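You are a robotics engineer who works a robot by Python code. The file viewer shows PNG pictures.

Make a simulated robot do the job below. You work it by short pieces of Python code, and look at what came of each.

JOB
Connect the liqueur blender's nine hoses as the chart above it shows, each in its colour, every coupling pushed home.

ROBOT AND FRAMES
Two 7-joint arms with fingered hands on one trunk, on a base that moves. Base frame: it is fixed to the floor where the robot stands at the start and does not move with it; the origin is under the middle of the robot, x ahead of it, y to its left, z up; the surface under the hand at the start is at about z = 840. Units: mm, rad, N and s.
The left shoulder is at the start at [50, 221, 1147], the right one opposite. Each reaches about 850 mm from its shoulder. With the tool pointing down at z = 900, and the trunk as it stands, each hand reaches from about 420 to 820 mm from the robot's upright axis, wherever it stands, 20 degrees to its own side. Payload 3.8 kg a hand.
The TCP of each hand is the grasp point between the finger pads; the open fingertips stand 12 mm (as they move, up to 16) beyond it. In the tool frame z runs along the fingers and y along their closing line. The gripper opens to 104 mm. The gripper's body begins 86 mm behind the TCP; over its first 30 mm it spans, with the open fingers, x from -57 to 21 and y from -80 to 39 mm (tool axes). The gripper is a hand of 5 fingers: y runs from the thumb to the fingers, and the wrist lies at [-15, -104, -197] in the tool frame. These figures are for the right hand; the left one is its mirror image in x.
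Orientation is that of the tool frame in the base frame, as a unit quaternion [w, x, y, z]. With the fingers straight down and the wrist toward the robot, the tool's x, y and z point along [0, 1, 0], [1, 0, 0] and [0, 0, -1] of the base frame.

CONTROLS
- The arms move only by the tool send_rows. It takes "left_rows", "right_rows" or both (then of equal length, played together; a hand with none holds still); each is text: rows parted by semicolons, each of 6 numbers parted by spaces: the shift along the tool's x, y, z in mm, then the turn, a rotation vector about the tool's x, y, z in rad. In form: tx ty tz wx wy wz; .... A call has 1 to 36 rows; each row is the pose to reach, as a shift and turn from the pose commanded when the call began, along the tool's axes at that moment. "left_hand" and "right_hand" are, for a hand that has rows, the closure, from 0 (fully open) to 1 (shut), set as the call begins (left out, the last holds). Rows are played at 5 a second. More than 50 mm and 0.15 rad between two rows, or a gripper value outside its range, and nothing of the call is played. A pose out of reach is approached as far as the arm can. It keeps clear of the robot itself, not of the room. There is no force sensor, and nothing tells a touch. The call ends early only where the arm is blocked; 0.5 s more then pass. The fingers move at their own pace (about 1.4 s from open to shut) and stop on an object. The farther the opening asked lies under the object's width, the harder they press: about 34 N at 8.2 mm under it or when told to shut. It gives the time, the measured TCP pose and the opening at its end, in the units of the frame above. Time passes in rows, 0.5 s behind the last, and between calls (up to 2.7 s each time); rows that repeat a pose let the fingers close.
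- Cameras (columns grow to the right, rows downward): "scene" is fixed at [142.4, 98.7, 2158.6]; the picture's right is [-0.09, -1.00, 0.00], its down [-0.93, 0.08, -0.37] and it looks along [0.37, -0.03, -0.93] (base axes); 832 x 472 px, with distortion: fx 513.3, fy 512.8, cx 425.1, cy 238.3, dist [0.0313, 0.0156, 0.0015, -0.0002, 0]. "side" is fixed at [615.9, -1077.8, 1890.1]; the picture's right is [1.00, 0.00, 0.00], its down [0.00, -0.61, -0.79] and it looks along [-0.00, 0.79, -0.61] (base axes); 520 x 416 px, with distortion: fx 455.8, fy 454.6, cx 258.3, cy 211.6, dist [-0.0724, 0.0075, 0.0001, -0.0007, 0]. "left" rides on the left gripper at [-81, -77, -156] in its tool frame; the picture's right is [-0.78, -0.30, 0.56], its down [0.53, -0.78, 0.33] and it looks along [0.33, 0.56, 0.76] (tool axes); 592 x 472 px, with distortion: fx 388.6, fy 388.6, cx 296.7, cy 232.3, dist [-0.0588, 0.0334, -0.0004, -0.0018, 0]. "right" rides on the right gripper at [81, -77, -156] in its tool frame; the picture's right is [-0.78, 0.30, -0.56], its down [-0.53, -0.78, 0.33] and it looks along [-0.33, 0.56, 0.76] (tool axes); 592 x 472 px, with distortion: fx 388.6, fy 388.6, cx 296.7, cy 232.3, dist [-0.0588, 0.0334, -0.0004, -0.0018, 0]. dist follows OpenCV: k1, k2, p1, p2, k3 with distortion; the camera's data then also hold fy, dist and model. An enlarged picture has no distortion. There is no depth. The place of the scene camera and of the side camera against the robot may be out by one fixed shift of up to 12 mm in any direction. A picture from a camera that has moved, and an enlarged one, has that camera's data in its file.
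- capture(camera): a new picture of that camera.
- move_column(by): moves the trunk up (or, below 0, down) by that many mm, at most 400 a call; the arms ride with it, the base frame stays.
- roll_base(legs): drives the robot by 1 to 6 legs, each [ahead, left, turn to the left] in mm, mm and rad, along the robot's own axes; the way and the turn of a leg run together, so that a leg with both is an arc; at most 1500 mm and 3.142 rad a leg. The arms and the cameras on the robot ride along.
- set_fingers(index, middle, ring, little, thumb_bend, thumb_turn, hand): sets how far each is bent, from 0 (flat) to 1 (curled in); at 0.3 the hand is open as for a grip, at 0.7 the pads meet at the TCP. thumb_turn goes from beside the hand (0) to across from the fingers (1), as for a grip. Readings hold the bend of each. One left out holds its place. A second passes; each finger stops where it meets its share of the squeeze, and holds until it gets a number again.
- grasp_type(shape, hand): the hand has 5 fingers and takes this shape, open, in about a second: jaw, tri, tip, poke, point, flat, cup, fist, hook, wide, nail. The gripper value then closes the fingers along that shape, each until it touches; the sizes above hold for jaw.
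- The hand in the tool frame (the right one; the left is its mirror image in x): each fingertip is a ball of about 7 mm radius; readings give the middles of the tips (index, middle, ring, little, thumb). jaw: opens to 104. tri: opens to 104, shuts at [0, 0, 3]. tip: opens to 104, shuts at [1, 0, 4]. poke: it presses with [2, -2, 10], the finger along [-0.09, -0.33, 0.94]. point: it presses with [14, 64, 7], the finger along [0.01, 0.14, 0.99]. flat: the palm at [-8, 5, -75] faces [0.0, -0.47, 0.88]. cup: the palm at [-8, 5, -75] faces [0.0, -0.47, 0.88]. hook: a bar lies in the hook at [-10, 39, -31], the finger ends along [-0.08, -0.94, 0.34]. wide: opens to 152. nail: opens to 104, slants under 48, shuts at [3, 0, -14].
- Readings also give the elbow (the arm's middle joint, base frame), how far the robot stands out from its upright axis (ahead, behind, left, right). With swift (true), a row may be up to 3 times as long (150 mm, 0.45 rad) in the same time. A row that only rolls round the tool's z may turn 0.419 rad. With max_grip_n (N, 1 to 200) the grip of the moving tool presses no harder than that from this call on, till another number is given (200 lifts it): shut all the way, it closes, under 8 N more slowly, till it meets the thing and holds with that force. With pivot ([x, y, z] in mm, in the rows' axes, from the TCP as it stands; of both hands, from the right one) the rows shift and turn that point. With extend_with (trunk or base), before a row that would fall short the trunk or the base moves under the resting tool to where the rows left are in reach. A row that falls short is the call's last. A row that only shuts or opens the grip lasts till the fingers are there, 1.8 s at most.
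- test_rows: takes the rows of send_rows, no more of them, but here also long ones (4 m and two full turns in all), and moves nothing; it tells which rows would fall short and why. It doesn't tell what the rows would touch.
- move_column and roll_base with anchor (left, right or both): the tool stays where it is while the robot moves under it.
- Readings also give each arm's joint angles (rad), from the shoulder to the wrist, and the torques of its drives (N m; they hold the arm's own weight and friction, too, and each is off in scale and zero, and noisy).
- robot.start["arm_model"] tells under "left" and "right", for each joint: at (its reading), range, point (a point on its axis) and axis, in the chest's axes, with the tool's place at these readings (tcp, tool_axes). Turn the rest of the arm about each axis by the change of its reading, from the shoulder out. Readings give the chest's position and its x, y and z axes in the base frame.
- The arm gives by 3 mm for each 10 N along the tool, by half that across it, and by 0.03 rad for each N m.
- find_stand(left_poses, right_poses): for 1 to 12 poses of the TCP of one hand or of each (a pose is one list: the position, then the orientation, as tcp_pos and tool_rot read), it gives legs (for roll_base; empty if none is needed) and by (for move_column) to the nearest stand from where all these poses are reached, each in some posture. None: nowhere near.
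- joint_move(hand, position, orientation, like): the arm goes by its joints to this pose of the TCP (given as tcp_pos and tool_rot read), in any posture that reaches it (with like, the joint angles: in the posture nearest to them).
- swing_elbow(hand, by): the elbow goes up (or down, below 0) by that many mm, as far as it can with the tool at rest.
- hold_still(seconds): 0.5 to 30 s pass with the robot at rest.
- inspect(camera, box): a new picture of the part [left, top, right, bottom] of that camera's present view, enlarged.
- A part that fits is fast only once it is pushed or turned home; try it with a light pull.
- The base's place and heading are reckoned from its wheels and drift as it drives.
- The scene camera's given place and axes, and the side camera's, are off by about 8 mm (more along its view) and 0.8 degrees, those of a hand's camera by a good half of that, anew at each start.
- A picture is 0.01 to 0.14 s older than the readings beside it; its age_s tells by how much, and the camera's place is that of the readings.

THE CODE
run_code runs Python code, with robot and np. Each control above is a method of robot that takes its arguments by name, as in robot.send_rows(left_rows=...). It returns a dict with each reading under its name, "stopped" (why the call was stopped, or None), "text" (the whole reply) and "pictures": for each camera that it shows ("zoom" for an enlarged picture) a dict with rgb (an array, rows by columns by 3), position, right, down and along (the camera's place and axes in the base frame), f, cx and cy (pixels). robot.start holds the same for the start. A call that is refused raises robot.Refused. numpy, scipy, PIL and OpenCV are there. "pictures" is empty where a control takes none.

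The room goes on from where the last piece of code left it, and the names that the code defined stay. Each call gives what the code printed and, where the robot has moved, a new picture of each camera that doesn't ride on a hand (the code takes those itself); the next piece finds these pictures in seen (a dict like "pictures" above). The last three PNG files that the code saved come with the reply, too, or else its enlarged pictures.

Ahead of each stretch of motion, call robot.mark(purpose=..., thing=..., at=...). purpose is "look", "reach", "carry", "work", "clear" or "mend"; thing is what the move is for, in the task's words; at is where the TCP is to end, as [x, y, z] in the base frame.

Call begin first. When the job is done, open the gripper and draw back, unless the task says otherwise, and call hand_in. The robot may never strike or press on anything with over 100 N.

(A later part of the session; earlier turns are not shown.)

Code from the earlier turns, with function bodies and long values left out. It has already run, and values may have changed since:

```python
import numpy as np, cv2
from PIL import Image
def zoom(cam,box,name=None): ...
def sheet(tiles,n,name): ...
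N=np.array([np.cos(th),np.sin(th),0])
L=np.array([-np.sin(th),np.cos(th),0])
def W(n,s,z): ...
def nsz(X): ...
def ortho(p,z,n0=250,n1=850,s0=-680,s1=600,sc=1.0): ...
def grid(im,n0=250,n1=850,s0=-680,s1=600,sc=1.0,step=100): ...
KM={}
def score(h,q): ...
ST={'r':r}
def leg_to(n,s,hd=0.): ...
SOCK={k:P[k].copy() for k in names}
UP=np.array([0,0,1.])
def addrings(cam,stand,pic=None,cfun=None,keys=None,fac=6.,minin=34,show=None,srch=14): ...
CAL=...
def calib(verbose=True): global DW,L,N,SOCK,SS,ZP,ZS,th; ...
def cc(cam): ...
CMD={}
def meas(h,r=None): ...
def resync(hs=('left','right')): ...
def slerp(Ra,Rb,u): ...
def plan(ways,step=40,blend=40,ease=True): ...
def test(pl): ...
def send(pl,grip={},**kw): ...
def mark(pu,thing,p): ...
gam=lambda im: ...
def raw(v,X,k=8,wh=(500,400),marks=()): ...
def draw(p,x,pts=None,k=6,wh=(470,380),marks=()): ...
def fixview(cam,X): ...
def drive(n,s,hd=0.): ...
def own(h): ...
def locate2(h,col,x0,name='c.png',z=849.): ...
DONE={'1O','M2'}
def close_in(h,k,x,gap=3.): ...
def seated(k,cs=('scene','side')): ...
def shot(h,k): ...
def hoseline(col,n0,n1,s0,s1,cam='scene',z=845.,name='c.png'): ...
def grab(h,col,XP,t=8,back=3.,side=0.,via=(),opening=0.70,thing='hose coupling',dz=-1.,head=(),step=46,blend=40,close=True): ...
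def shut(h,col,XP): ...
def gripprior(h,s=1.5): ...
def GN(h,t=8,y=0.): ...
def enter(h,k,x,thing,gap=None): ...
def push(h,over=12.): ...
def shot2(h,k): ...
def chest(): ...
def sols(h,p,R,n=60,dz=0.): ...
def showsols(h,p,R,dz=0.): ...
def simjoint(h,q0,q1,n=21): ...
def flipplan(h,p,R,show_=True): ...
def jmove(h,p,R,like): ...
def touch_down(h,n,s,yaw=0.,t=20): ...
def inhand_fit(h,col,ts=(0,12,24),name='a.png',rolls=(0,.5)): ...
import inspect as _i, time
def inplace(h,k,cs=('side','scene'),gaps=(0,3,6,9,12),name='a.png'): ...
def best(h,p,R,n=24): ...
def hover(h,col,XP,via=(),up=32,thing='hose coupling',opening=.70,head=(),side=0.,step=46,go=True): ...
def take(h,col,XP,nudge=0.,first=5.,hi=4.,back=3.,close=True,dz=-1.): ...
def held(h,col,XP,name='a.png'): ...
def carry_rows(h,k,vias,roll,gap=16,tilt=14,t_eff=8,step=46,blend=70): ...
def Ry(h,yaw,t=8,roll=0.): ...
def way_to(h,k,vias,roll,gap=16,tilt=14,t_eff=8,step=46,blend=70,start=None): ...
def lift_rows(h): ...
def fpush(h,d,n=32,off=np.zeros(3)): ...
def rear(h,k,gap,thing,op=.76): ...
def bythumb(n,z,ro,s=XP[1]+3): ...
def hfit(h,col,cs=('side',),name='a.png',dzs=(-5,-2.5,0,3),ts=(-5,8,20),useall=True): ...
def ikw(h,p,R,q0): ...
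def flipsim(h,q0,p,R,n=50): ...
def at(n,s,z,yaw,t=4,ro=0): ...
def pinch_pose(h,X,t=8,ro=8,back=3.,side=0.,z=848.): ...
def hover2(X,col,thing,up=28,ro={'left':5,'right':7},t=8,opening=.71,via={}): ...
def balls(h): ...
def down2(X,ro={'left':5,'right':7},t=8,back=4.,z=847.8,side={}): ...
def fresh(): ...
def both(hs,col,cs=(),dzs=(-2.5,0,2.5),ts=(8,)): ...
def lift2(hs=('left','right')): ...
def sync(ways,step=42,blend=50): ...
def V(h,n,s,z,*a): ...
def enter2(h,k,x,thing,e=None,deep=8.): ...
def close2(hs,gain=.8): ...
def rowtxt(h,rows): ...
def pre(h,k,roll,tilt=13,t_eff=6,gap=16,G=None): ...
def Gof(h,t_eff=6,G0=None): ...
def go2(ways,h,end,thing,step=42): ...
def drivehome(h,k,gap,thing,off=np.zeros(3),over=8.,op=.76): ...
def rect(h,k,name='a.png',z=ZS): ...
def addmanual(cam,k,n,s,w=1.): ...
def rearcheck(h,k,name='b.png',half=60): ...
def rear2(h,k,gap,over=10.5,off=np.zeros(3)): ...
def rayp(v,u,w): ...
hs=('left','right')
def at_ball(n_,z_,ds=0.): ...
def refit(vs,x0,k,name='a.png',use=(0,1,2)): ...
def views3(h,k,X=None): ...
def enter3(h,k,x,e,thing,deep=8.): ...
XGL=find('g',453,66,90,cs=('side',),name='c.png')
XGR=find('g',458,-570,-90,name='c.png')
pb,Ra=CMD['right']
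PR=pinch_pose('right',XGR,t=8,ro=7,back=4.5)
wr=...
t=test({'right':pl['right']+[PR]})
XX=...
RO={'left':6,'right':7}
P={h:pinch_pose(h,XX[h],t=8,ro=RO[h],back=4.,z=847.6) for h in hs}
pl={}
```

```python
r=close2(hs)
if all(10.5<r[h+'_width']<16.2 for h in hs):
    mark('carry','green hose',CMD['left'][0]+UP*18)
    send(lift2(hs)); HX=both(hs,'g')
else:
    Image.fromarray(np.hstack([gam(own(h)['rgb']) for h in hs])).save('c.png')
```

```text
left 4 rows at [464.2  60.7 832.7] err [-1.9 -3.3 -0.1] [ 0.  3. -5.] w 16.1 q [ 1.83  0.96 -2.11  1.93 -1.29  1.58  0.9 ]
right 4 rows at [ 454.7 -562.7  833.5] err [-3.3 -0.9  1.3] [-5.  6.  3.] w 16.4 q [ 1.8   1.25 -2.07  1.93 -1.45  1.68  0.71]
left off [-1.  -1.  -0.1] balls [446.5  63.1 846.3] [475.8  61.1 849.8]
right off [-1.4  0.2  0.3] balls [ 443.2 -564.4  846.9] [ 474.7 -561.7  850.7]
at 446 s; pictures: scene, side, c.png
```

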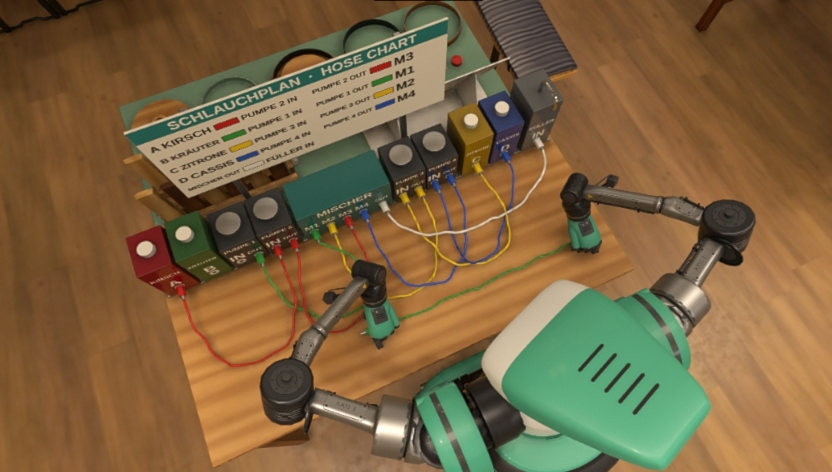

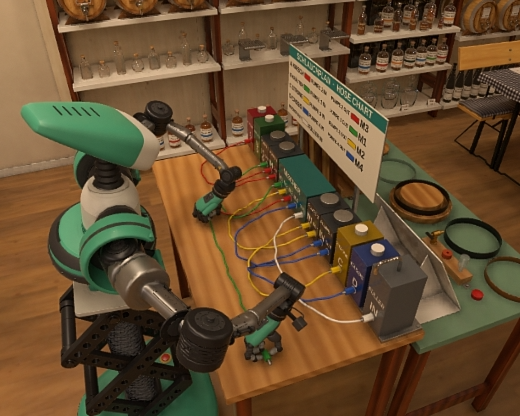

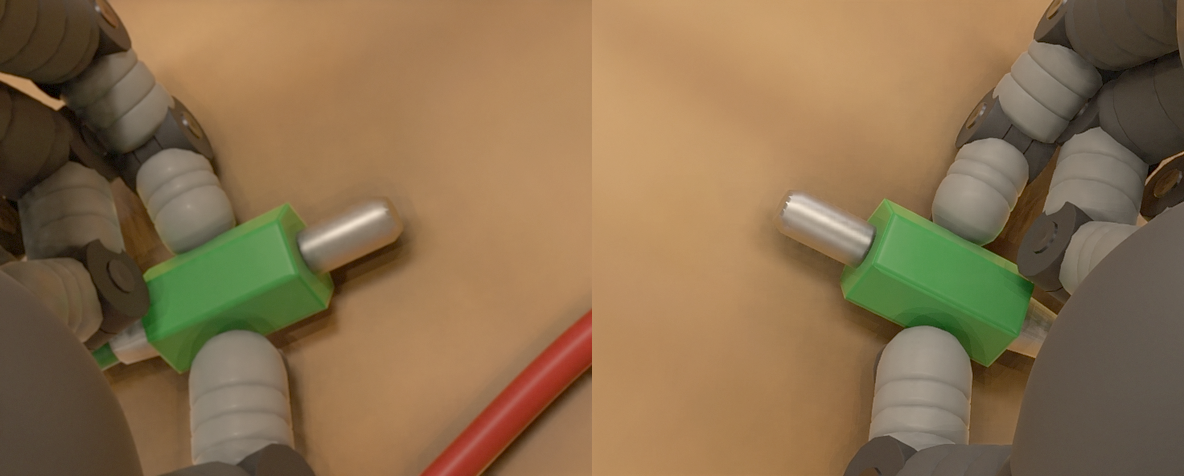

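```python
mark('carry','green hose',CMD['left'][0]+UP*18)
pl={h:[(CMD[h][0]+UP*d+L*(-1 if h=='left' else 1)*d*.45-N*min(d,1.5),CMD[h][1]) for d in(0,1,4,10,18)] for h in hs}
send(pl); HX=both(hs,'g'); print(ST['r']['robot x, y, heading'],nsz(np.array([*ST['r']['robot x, y, heading'][:2],0])))
```

```text
left 5 rows at [465.7  55.2 850.2] err [ 1.1 -0.6 -0.6] [-4.  2. -4.] w 14.4 q [ 1.85  0.96 -2.09  1.95 -1.27  1.61  0.93]
right 5 rows at [ 455.2 -557.   849. ] err [-1.4 -3.3 -1.2] [-1.  1.  1.] w 12.9 q [ 1.82  1.26 -2.04  1.97 -1.43  1.71  0.74]
left balls [448.7  56.6 863.7] [477.   55.3 866.6]
[39.3] n 463.0 s 57.4 z 862.9 yaw 86.0 pit 0.4 roll 8 [ -3.8   1.4 -12.5] [-0.99 -0.04  0.13]
[38.4] n 463.1 s 57.4 z 863.0 yaw 86.1 pit 0.4 roll 13 [ -3.9   1.3 -12.6] [-0.99 -0.04  0.13]
[36.5] n 463.1 s 57.5 z 863.2 yaw 86.0 pit 0.5 roll 11 [ -4.    1.3 -12.8] [-0.99 -0.04  0.13]
right balls [ 444.  -559.2  862.7] [ 471.2 -557.3  866.9]
[41.1] n 454.5 s -559.6 z 862.5 yaw -88.0 pit 1.1 roll -15 [  4.5  -1.  -13. ] [ 0.99 -0.03  0.13]
[40.2] n 454.6 s -559.8 z 862.7 yaw -88.0 pit 1.3 roll 45 [  4.6  -1.1 -13.2] [ 0.99 -0.03  0.12]
[39.7] n 454.5 s -559.6 z 862.4 yaw -88.1 pit 1.0 roll 45 [  4.4  -0.9 -12.9] [ 0.99 -0.03  0.13]
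[186.6, -148.6, 0.363] [ 122.293 -204.807    0.   ]
at 448 s; pictures: scene, side, c.png
```

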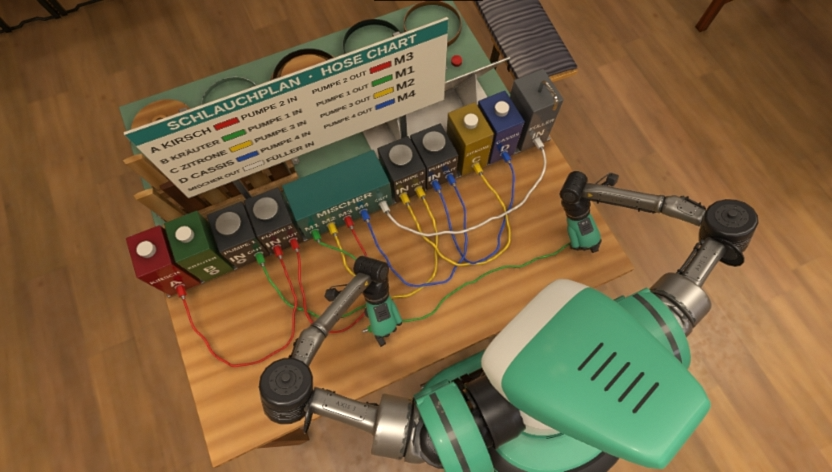

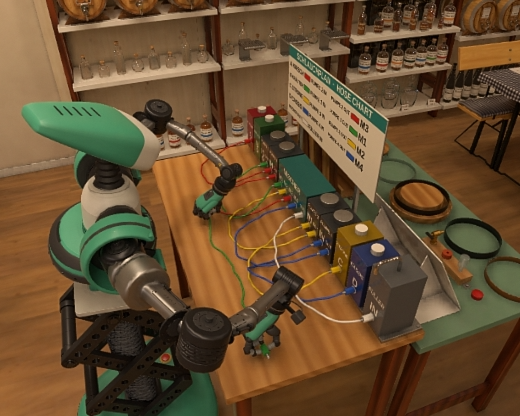

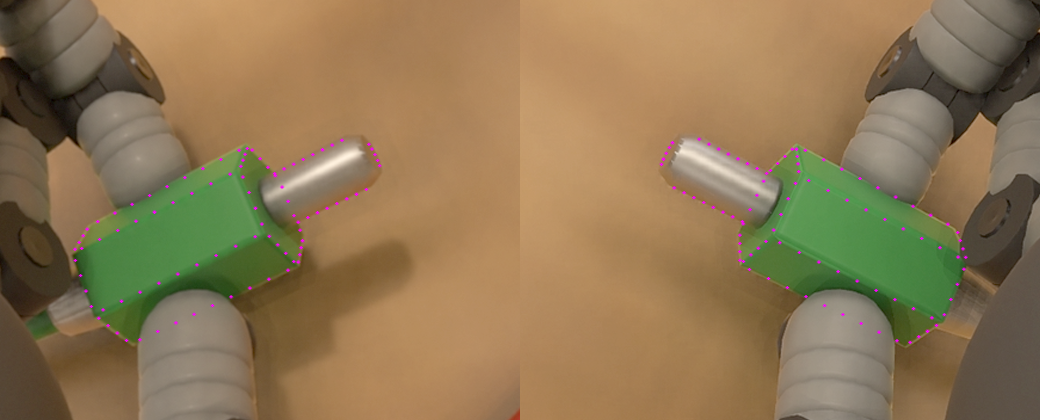

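```python
zc=cc('scene')(robot.capture(camera='scene')['pictures']['scene'])
za=cc('scene')(zoom('scene',[200,330,560,472])); zs_=cc('side')(zoom('side',[20,200,260,416]))
a=grid(gam(ortho(za,0,0,520,-500,800,1.)),0,520,-500,800,1.,50)
Image.fromarray(a).save('a.png'); Image.fromarray(gam(za['rgb'])).save('b.png'); Image.fromarray(gam(zs_['rgb'])).save('c.png')
print({k:v for k,v in ST['r'].items() if 'stand' in k or 'out' in k or 'chest' in k}); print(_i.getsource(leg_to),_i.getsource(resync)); print(CAL['T'])
```

```text
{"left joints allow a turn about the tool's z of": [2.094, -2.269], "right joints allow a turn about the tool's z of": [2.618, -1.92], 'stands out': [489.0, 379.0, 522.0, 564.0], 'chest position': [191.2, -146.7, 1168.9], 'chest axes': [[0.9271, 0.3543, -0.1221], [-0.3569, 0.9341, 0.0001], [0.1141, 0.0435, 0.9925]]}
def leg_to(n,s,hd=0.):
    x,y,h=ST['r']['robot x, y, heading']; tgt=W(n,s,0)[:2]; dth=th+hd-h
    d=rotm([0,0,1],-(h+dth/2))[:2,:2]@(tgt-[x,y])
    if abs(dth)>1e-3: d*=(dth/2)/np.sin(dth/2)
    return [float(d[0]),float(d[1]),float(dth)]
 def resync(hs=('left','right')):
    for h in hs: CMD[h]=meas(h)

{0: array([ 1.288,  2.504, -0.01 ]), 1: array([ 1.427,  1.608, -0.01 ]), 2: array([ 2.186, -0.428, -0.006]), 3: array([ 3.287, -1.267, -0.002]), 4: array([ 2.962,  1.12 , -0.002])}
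at 448 s; pictures: a.png, b.png, c.png
```

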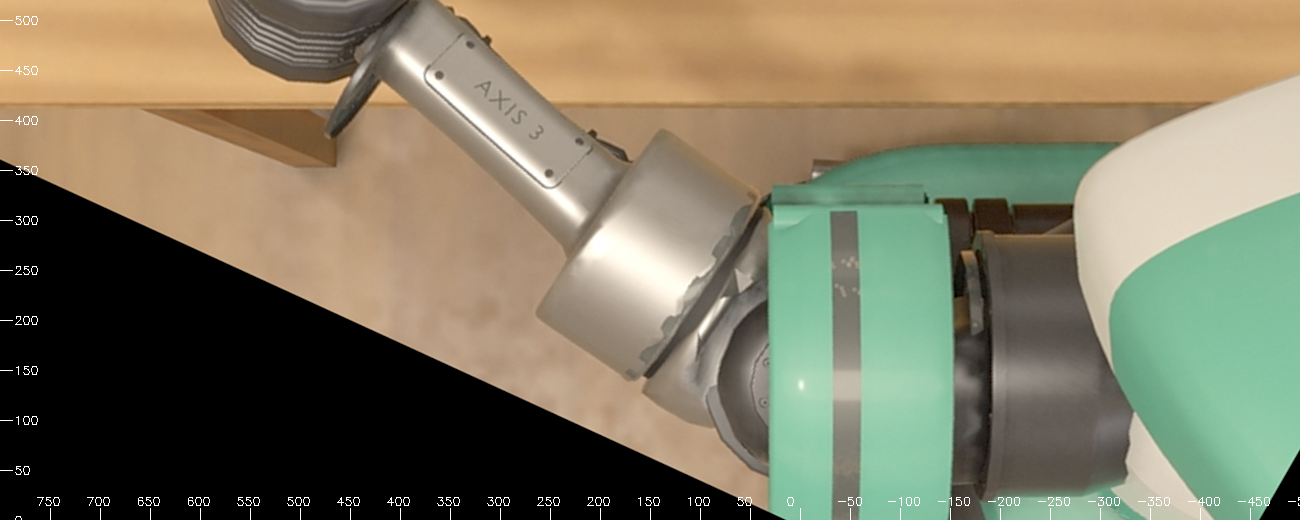

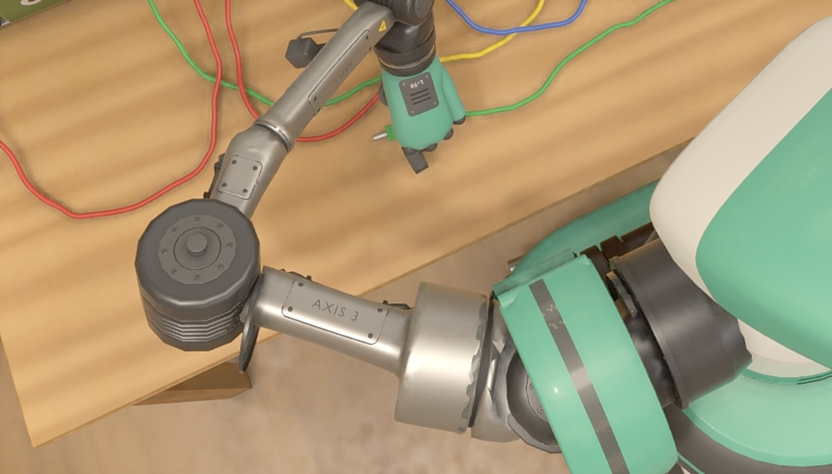

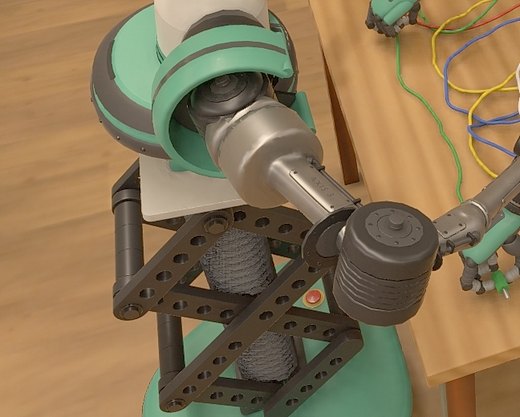

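```python
n0c,s0c=nsz(np.array([*ST['r']['robot x, y, heading'][:2],0]))[:2]
def sh(P_,n0,s0): return (P_[0]-N*(n0-n0c)-L*(s0-s0c),P_[1])
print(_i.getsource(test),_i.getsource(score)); 
print([ (j['range']) for j in robot.start['arm_model']['right']['joints']] if 'joints' in robot.start['arm_model']['right'] else robot.start['arm_model']['right'].keys())
for n0 in(85,):
  for s0 in(350,380,410):
    o=[]
    for h,k,rolls in(('left','B',(10,18,26)),('right','1I',(-6,0))):
        for ro in rolls:
            p,R,e=pre(h,k,ro,tilt=12,G=Gof(h,5))
            o.append('%s%d %s|%s'%(k,ro,best(h,*sh((p-N*34,R),n0,s0)),best(h,*sh(e,n0,s0))))
    print(n0,s0,*o,sep='  ')
```

```text
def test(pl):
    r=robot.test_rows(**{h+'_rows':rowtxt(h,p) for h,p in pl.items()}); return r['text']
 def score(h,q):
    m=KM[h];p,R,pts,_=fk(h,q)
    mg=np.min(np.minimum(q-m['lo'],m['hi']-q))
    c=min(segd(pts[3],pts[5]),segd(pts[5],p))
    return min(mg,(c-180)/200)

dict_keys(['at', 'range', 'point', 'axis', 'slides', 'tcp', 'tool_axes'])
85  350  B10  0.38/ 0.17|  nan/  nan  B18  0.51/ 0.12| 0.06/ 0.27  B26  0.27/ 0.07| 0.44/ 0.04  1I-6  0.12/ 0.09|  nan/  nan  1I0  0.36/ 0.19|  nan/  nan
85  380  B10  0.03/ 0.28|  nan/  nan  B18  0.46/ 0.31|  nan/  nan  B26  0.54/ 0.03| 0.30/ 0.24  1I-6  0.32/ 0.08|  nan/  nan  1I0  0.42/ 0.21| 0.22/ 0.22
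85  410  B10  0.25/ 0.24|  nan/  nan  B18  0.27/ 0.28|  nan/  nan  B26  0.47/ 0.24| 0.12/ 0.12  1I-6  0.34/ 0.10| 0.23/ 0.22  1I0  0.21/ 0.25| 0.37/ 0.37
at 448 s; pictures: none, as the robot has not moved
```

```python
for n0,s0 in((88,380),(88,395),(88,410)):
    for h,k,rolls in(('left','B',(22,26,30)),('right','1I',(-8,-4,0))):
        o=[]
        for ro in rolls:
            p,R,e=pre(h,k,ro,tilt=12,G=Gof(h,5)); sg=1 if h=='left' else -1
            via=V(h,650,s0c+sg*170,945,sg*28,10,ro*.6)
            pl=plan({h:[via,sh((p-N*34+UP*10,R),n0,s0),sh((p,R),n0,s0)]},step=44)[h]
            t=test({h:pl[-33:]+[sh(e,n0,s0)]})
            o.append('%s %d: %s'%(k,ro,'ok' if t.startswith('every') else t[:110].replace('\n',' ')))
        print(n0,s0,*o,sep=' | ')
```

```text
88 | 380 | B 22: ok | B 26: ok | B 30: ok
88 | 380 | 1I -8: right hand would fall short: row 15 (row 15: the arm is stretched; short by 7.0 mm and 0.0 rad; the last pose  | 1I -4: ok | 1I 0: ok
88 | 395 | B 22: ok | B 26: ok | B 30: ok
88 | 395 | 1I -8: ok | 1I -4: ok | 1I 0: ok
88 | 410 | B 22: left hand would fall short: row 17 (row 17: joint 2 at its end (1 is at the shoulder); short by 6.0 mm and 0.0 | B 26: ok | B 30: ok
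88 | 410 | 1I -8: ok | 1I -4: ok | 1I 0: ok
at 448 s; pictures: scene, side
```

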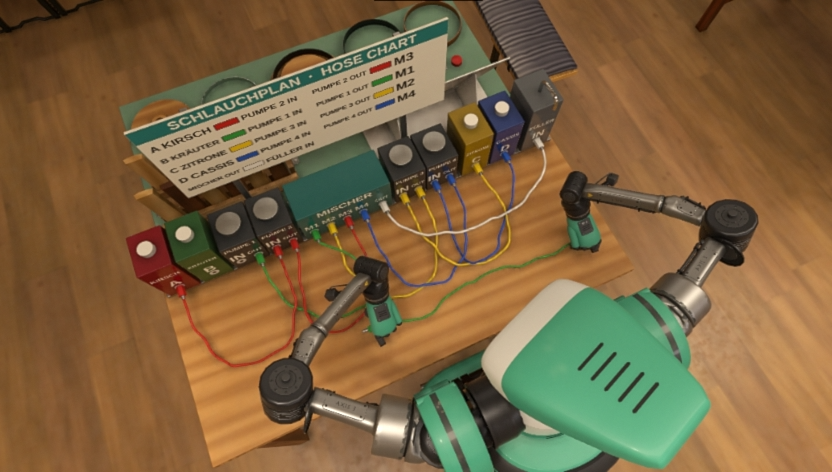

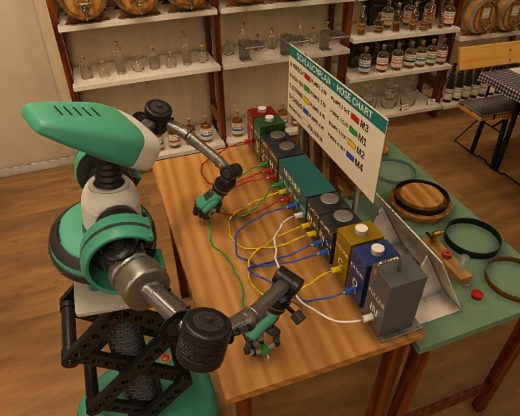

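```python
ways={'left':[V('left',476,40,905,86,8,6),V('left',500,12,950,82,9,6)],'right':[V('right',466,-556,905,-88,8,7),V('right',490,-577,950,-84,9,7)]}
pl=sync(ways,step=36); t=test(pl); print(len(pl['left']),t[:100],leg_to(86,395))
if t.startswith('every'):
    mark('carry','green hose to B KRÄUTER and PUMPE 1 IN',W(464,612,950)); send(pl)
    drive(86,395)
    print(ST['r']['stopped'],ST['r']['left_width'],ST['r']['right_width'])
```

```text
6 every row is in reach
left fingertips at the last pose, as now bent (base frame): [[450.0, 182.0, 96 [-35.38924905093339, 599.8610821856639, -0.003014821408334978]
left 6 rows at [499.6   8.8 948.6] err [-0.4 -3.2 -1.4] [-1.  3.  4.] w 14.0 q [ 1.96  0.8  -1.95  1.87 -1.1   1.8   0.93]
right 6 rows at [ 489.8 -579.2  950.2] err [-0.2 -2.2  0.2] [ 1.  4. -3.] w 12.9 q [ 1.95  1.25 -1.92  1.89 -1.36  1.98  0.61]
STOPPED stopped in leg 1: the robot was blocked (the scanner: something stands in the base's way); the commanded pose is now the measured one
stand [ 86.7 333.2   0. ] 0.011 {'left': array([465., 548., 950.]), 'right': array([459., -41., 949.])}
stopped in leg 1: the robot was blocked (the scanner: something stands in the base's way); the commanded pose is now the measured one 12.9 12.9
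at 457 s; pictures: scene, side
```

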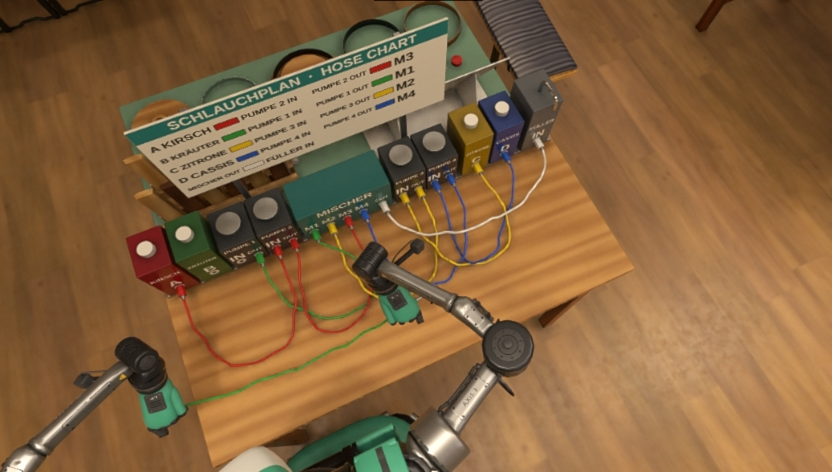

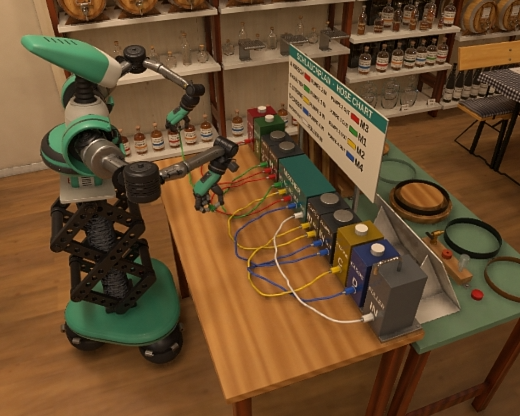

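```python
zs_=cc('side')(zoom('side',[50,220,250,380])); za=cc('scene')(zoom('scene',[200,370,440,472]))
Image.fromarray(cv2.resize(gam(zs_['rgb']),None,fx=2,fy=2,interpolation=cv2.INTER_CUBIC)).save('a.png')
Image.fromarray(gam(za['rgb'])).save('b.png')
Image.fromarray(grid(gam(ortho(zs_,0,-250,520,-100,800,1.2)),-250,520,-100,800,1.2,50)).save('c.png')
print(ST['r']['text'][:1500])
```

```text
clock: 457.2
left_tcp_pos: [242.1, 676.4, 949.6]
left_tool_rot: [-0.089, 0.782, -0.616, -0.029]
left_width: 12.9
left_shape: nail
left_bend: [0.74, 0.99, 1.0, 1.0, 0.5, 1.0]
left_fingertips: [[-4.8, 12.9, -13.2], [8.4, -3.0, -55.7], [24.8, -4.3, -63.7], [36.8, -5.6, -69.3], [-3.0, -14.7, -15.9]]
left_joint angles: [1.962, 0.803, -1.946, 1.868, -1.105, 1.805, 0.934]
left_joint torques: [11.81, -0.33, 6.57, 1.22, 0.37, 0.59, 0.23]
left_elbow: [60.3, 817.1, 1218.4]
right_tcp_pos: [443.8, 123.2, 948.9]
right_tool_rot: [-0.009, 0.845, -0.526, 0.098]
right_width: 12.9
right_shape: nail
right_bend: [0.74, 0.98, 0.99, 1.0, 0.5, 1.0]
right_fingertips: [[4.1, 9.4, -14.5], [-7.6, -3.1, -53.1], [-24.9, -6.4, -62.3], [-37.3, -7.3, -66.7], [2.6, -18.1, -15.6]]
right_joint angles: [1.95, 1.253, -1.918, 1.89, -1.365, 1.976, 0.609]
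right_joint torques: [8.45, -2.59, 7.81, -0.21, 0.28, 0.6, 0.04]
right_elbow: [292.6, -56.8, 1190.2]
trunk travel left (down, up): [-247.0, 210.0]
robot x, y, heading: [-36.2, 342.4, 0.371]
stands out: [516.0, 379.0, 486.0, 560.0]
chest position: [-30.7, 342.5, 1174.0]
chest axes: [[0.9256, 0.36, -0.1167], [-0.3624, 0.932, 0.0], [0.1088, 0.0423, 0.9932]]
stopped in leg 1: the robot was blocked (the scanner: something stands in the base's way); the commanded pose is now the measured one
at 457 s; pictures: a.png, b.png, c.png
```

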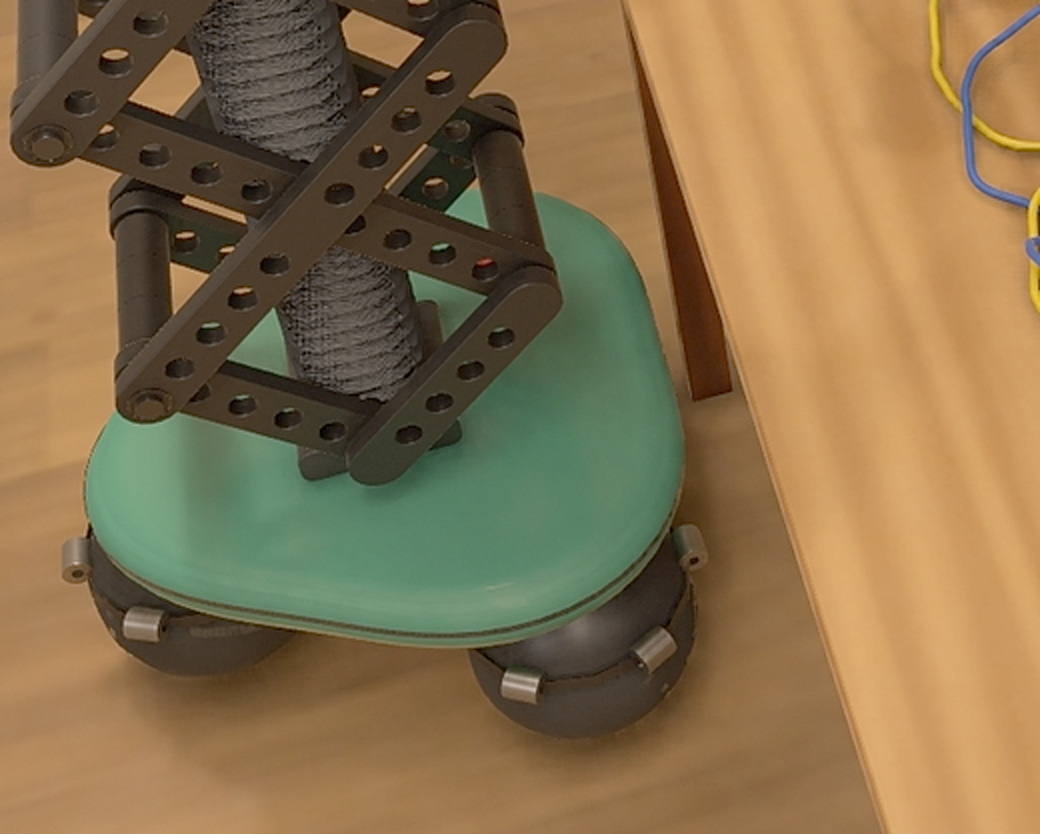

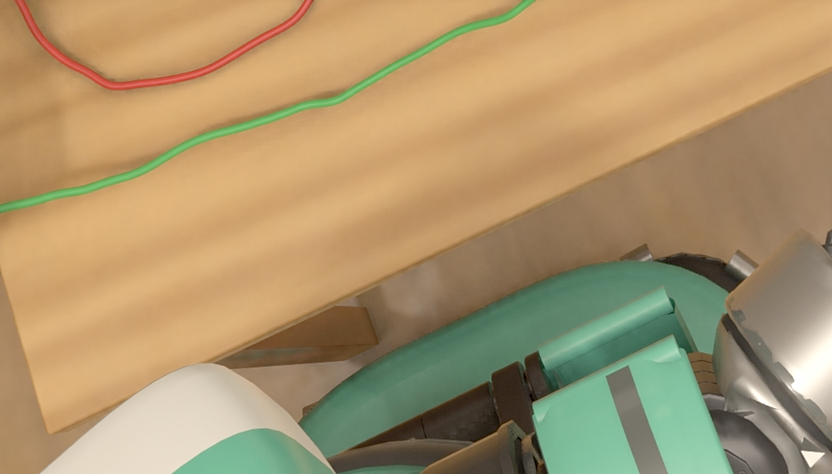

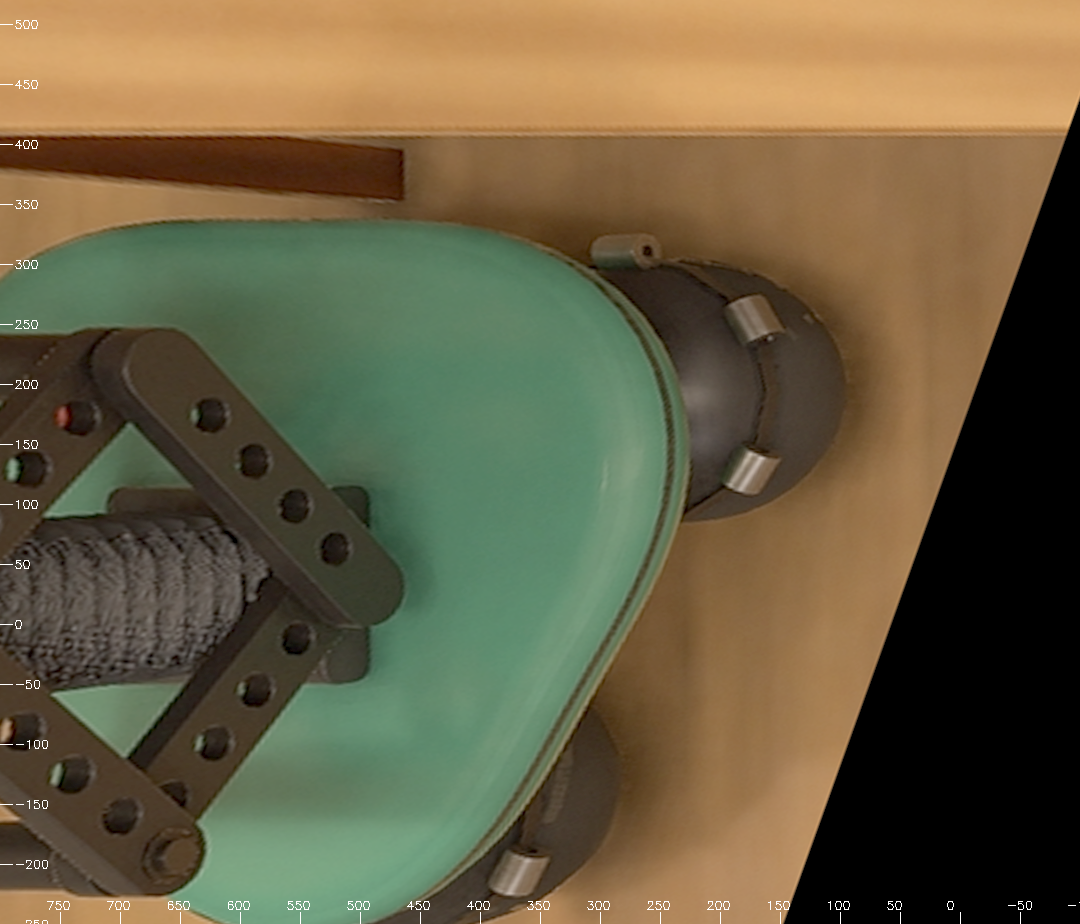

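```python
DR={}; tl=[]
for h in hs:
    HX[h]=hfit(h,'g',cs=(),dzs=(-2.5,0,2.5),ts=(-10,0,10),name='c.png'); tl.append(np.array(Image.open('c.png')))
    xh=HX[h][0]; X=W(*xh[:3]); vv=[fixview(c,X) for c in('scene','side')]
    tl+= [cv2.resize(draw(v,xh,k=6,wh=(520,420)),(520,420)) for v in vv if v is not None]
sheet(tl,3,'a.png')
for h,k,rolls in(('left','B',(10,16,22)),('right','1I',(0,5,10))):
    o=[]
    for ro in rolls:
        p,R,e=pre(h,k,ro,tilt=12,G=Gof(h,5)); sg=1 if h=='left' else -1
        via=V(h,620,333+sg*170,945,sg*28,10,ro*.6)
        pl=plan({h:[via,(p-N*34+UP*10,R),(p,R)]},step=44)[h]
        t=test({h:pl[-33:]+[e]})
        print('%s %d: %s'%(k,ro,'ok' if t.startswith('every') else t[:420].replace('\n',' ')))
```

```text
[40.9] n 463.3 s 553.6 z 964.3 yaw 84.5 pit 20.9 roll -47 [ -7.8   0.7 -13.8] [-0.98 -0.   -0.21]
[40.4] n 463.4 s 553.6 z 964.4 yaw 84.5 pit 21.0 roll -46 [ -7.8   0.7 -13.9] [-0.98 -0.   -0.21]
[39.6] n 463.3 s 553.6 z 964.3 yaw 84.6 pit 21.0 roll -46 [ -7.8   0.7 -13.8] [-0.98 -0.   -0.21]
[48.2] n 459.6 s -45.0 z 966.0 yaw -82.5 pit 13.7 roll -11 [  6.7  -2.4 -16.1] [ 1.   -0.05 -0.08]
[46.3] n 459.2 s -44.7 z 965.1 yaw -82.6 pit 13.0 roll -11 [  6.1  -1.9 -15.3] [ 1.   -0.05 -0.06]
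[45.7] n 459.1 s -44.6 z 964.9 yaw -82.7 pit 13.0 roll -11 [  6.   -1.8 -15.1] [ 1.   -0.05 -0.07]
B 10: ok
B 16: ok
B 22: ok
1I 0: right hand would fall short: row 15 (row 15: the arm is stretched; short by 13.0 mm and 0.0 rad; the last pose is in reach with the trunk moved by -150.0 mm; with extend_with the robot looks for a place from which the rows are in reach) right fingertips at the last pose, as now bent (base frame): [[606.0, 541.0, 891.0], [579.0, 545.0, 926.0], [561.0, 541.0, 928.0], [548.0, 537.0, 930.0], [594.0, 567.0, 892.0]]
1I 5: ok
1I 10: ok
at 457 s; pictures: scene, side, c.png, a.png
```

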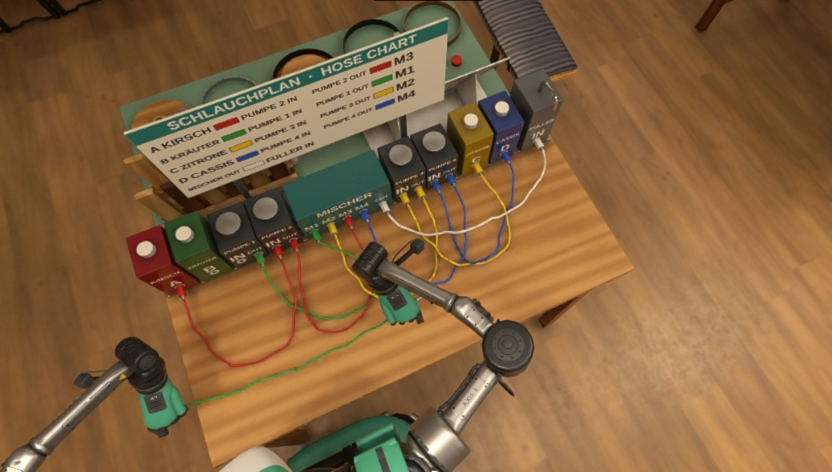

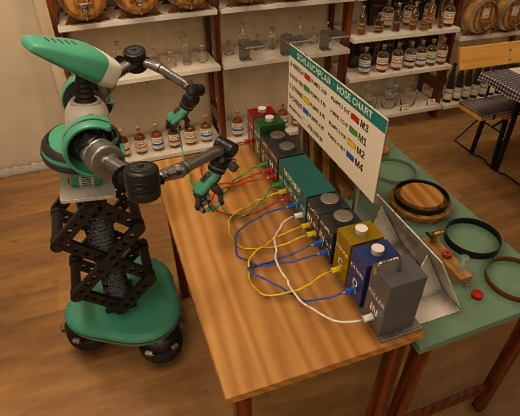

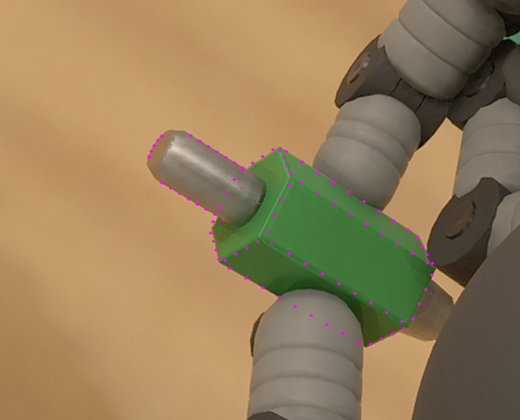

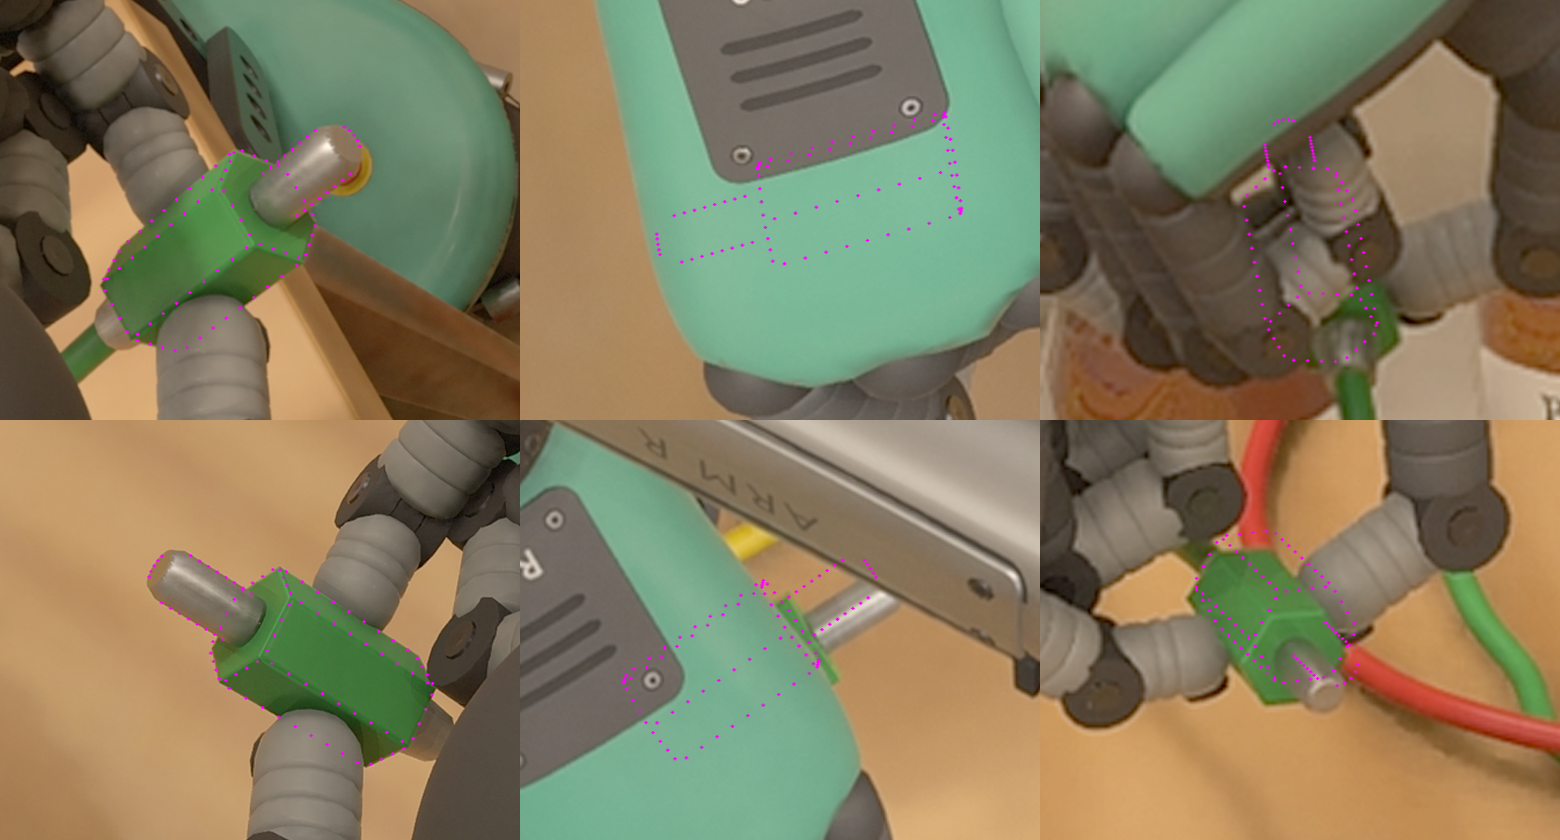

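```python
p,R,e=pre('left','B',12,tilt=10,G=Gof('left',5),gap=18); p=p+L*6; e=(e[0]+L*6,e[1])
Rd=Ry('left',3,15,6); bm=np.array([-2.6,1.,-14.8]); pd=W(672,388,851.5)-Rd@bm
ways={'left':[V('left',540,490,948,55,10,6),V('left',628,412,905,17,14,6),(pd,Rd)],
      'right':[V('right',515,-50,950,-70,9,7),V('right',560,-35,922,-52,10,7),V('right',570,-22,905,-46,10,7)]}
pl=sync(ways,step=42)
pl['left']+=[(pd+(p-pd)*u+UP*(p-pd)[2]*w,slerp(Rd,R,u)) for u,w in((.18,-.08),(.5,.1),(.82,.1),(1,0))]; pl['right']+=[pl['right'][-1]]*4
for a,b in zip(pl['left'],pl['right']): print(nsz(a[0]).round(0),nsz(b[0]).round(0),round(np.linalg.norm(a[0]-b[0])))
t=test({'left':pl['left']+[e],'right':pl['right']+[pl['right'][-1]]}); print(t[:300])
for nm,q in dict(little=[43,33,-36.],mid=[11,33,-34.]).items(): print(nm,nsz(pd+Rd@np.array(q)).round(0))
print('cam at end',nsz(e[0]+e[1]@np.array([-85,-84,-165.])).round(0))
```

```text
[471. 543. 949.] [463. -42. 949.] 585
[489. 530. 949.] [476. -44. 949.] 574
[506. 516. 949.] [490. -46. 950.] 562
[524. 502. 948.] [503. -48. 950.] 551
[541. 489. 946.] [515. -49. 949.] 538
[557. 475. 940.] [524. -47. 945.] 523
[572. 462. 932.] [531. -45. 940.] 508
[587. 448. 925.] [539. -42. 935.] 493
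[602. 435. 918.] [547. -39. 930.] 478
[617. 422. 909.] [554. -37. 925.] 463
[634. 409. 893.] [561. -33. 920.] 449
[653. 397. 867.] [566. -28. 912.] 436
[668. 388. 844.] [569. -23. 907.] 428
[673. 386. 837.] [570. -22. 905.] 426
[680. 384. 840.] [570. -22. 905.] 426
[693. 382. 857.] [570. -22. 905.] 425
[705. 379. 868.] [570. -22. 905.] 425
[712. 378. 870.] [570. -22. 905.] 426
every row is in reach
left fingertips at the last pose, as now bent (base frame): [[569.0, 635.0, 886.0], [549.0, 620.0, 926.0], [533.0, 613.0, 930.0], [521.0, 609.0, 932.0], [576.0, 610.0, 894.0]]
right fingertips at the last pose, as now bent (base frame): [[537.0, 169.0, 919.0], [524.0, 185.0, 95
little [621. 418. 857.]
mid [652. 420. 863.]
cam at end [ 793.  331. 1070.]
at 457 s; pictures: scene, side
```

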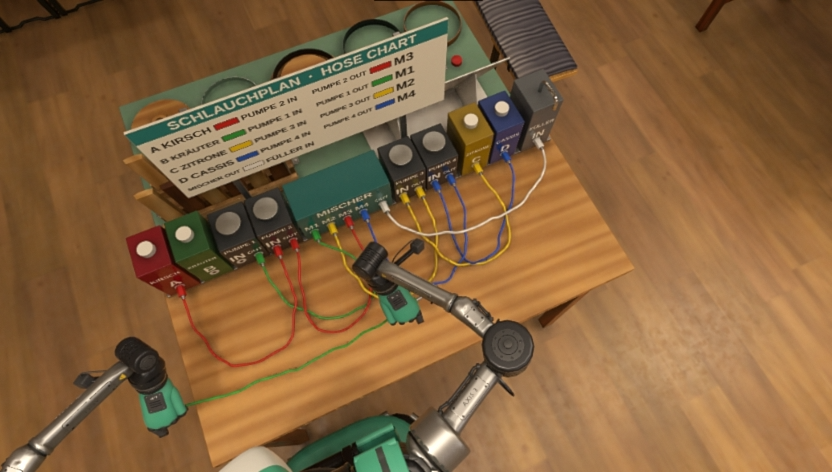

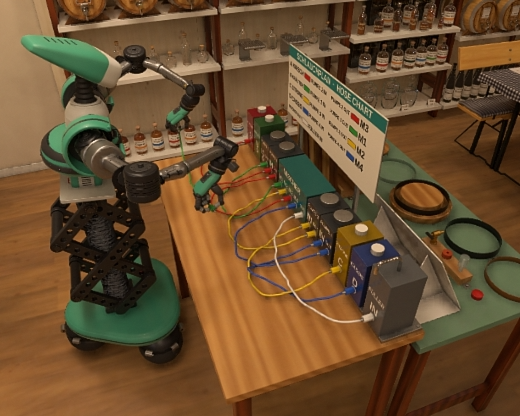

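```python
mark('carry','green hose to B KRÄUTER',p); r=send(pl)
o=addrings('left',CAL['stand'],cfun=cc('left'),fac=5,keys=['B','1I'],srch=30); print({k:(v['inl'],v['uv'].round(1)) for k,v in o.items()})
rect('left','B','b.png'); Image.fromarray(gam(robot.capture(camera='left')['pictures']['left']['rgb'])).save('a.png')
```

```text
left 18 rows at [710.4 378.8 868.1] err [-1.4  0.9 -2.1] [ 2. -3.  5.] w 12.3 q [ 1.75  0.03 -2.03  1.   -1.72  1.45 -0.49]
right 18 rows at [570.1 -22.5 905.3] err [ 0.1 -0.5  0.3] [ 3.  1. -2.] w 12.3 q [ 1.86  0.95 -1.97  1.65 -1.67  1.82 -0.02]
{}
375.93554559178716 763.5252278619395
at 461 s; pictures: scene, side, b.png, a.png
```

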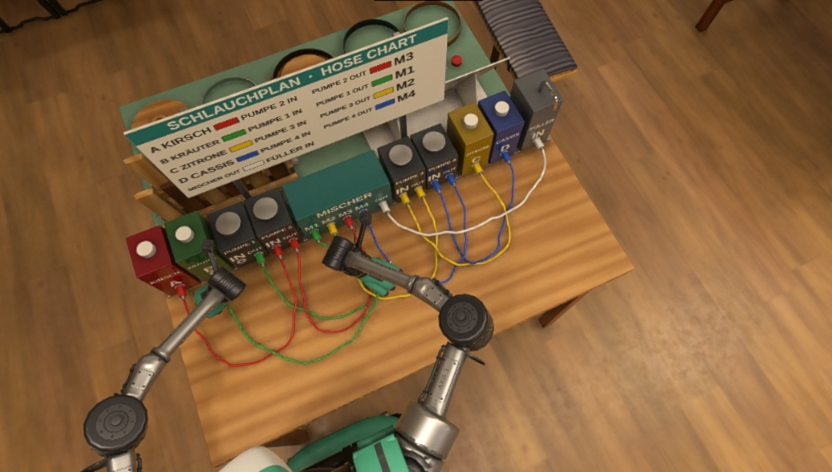

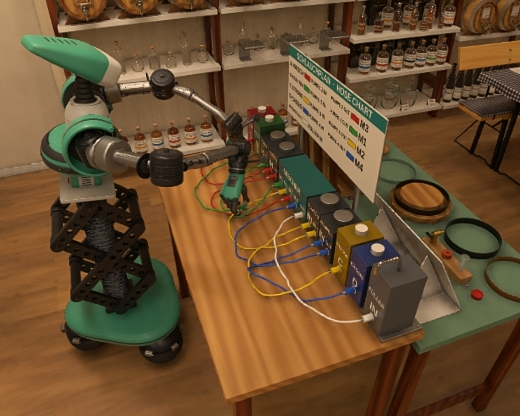

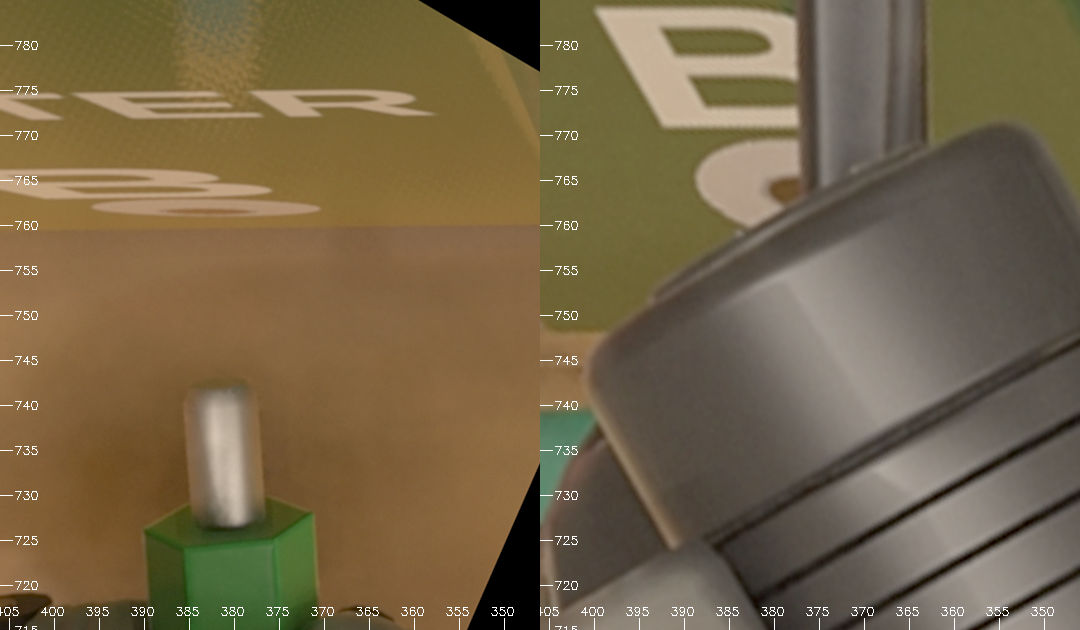

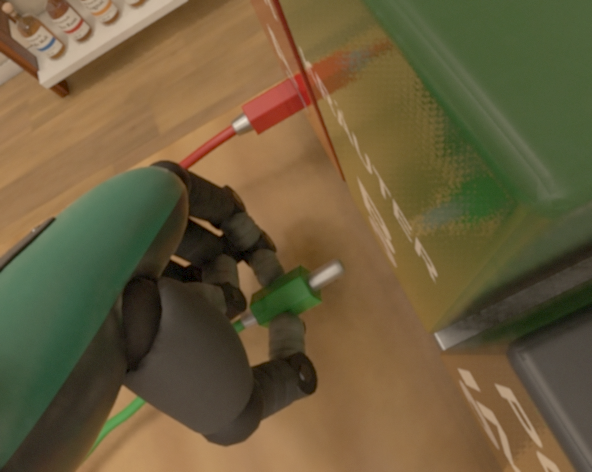

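```python
z=cc('left')(robot.inspect(camera='left',box=[330,190,592,472])['pictures']['zoom'])
Image.fromarray(grid(gam(ortho(z,ZS,740,785,285,405,12.)),740,785,285,405,12.,5)).save('a.png')
X=SOCK['B']-N*20
Image.fromarray(np.hstack([raw(fixview(c,X),X,k=5,wh=(600,500)) for c in('side','scene')])).save('b.png')
print(KM['left']['lo'],KM['left']['hi'])
```

```text
[-1.152 -0.401 -2.566  0.035 -2.862 -2.007 -3.002] [2.967 2.566 2.566 2.513 2.862 2.007 3.002]
at 461 s; pictures: a.png, b.png
```

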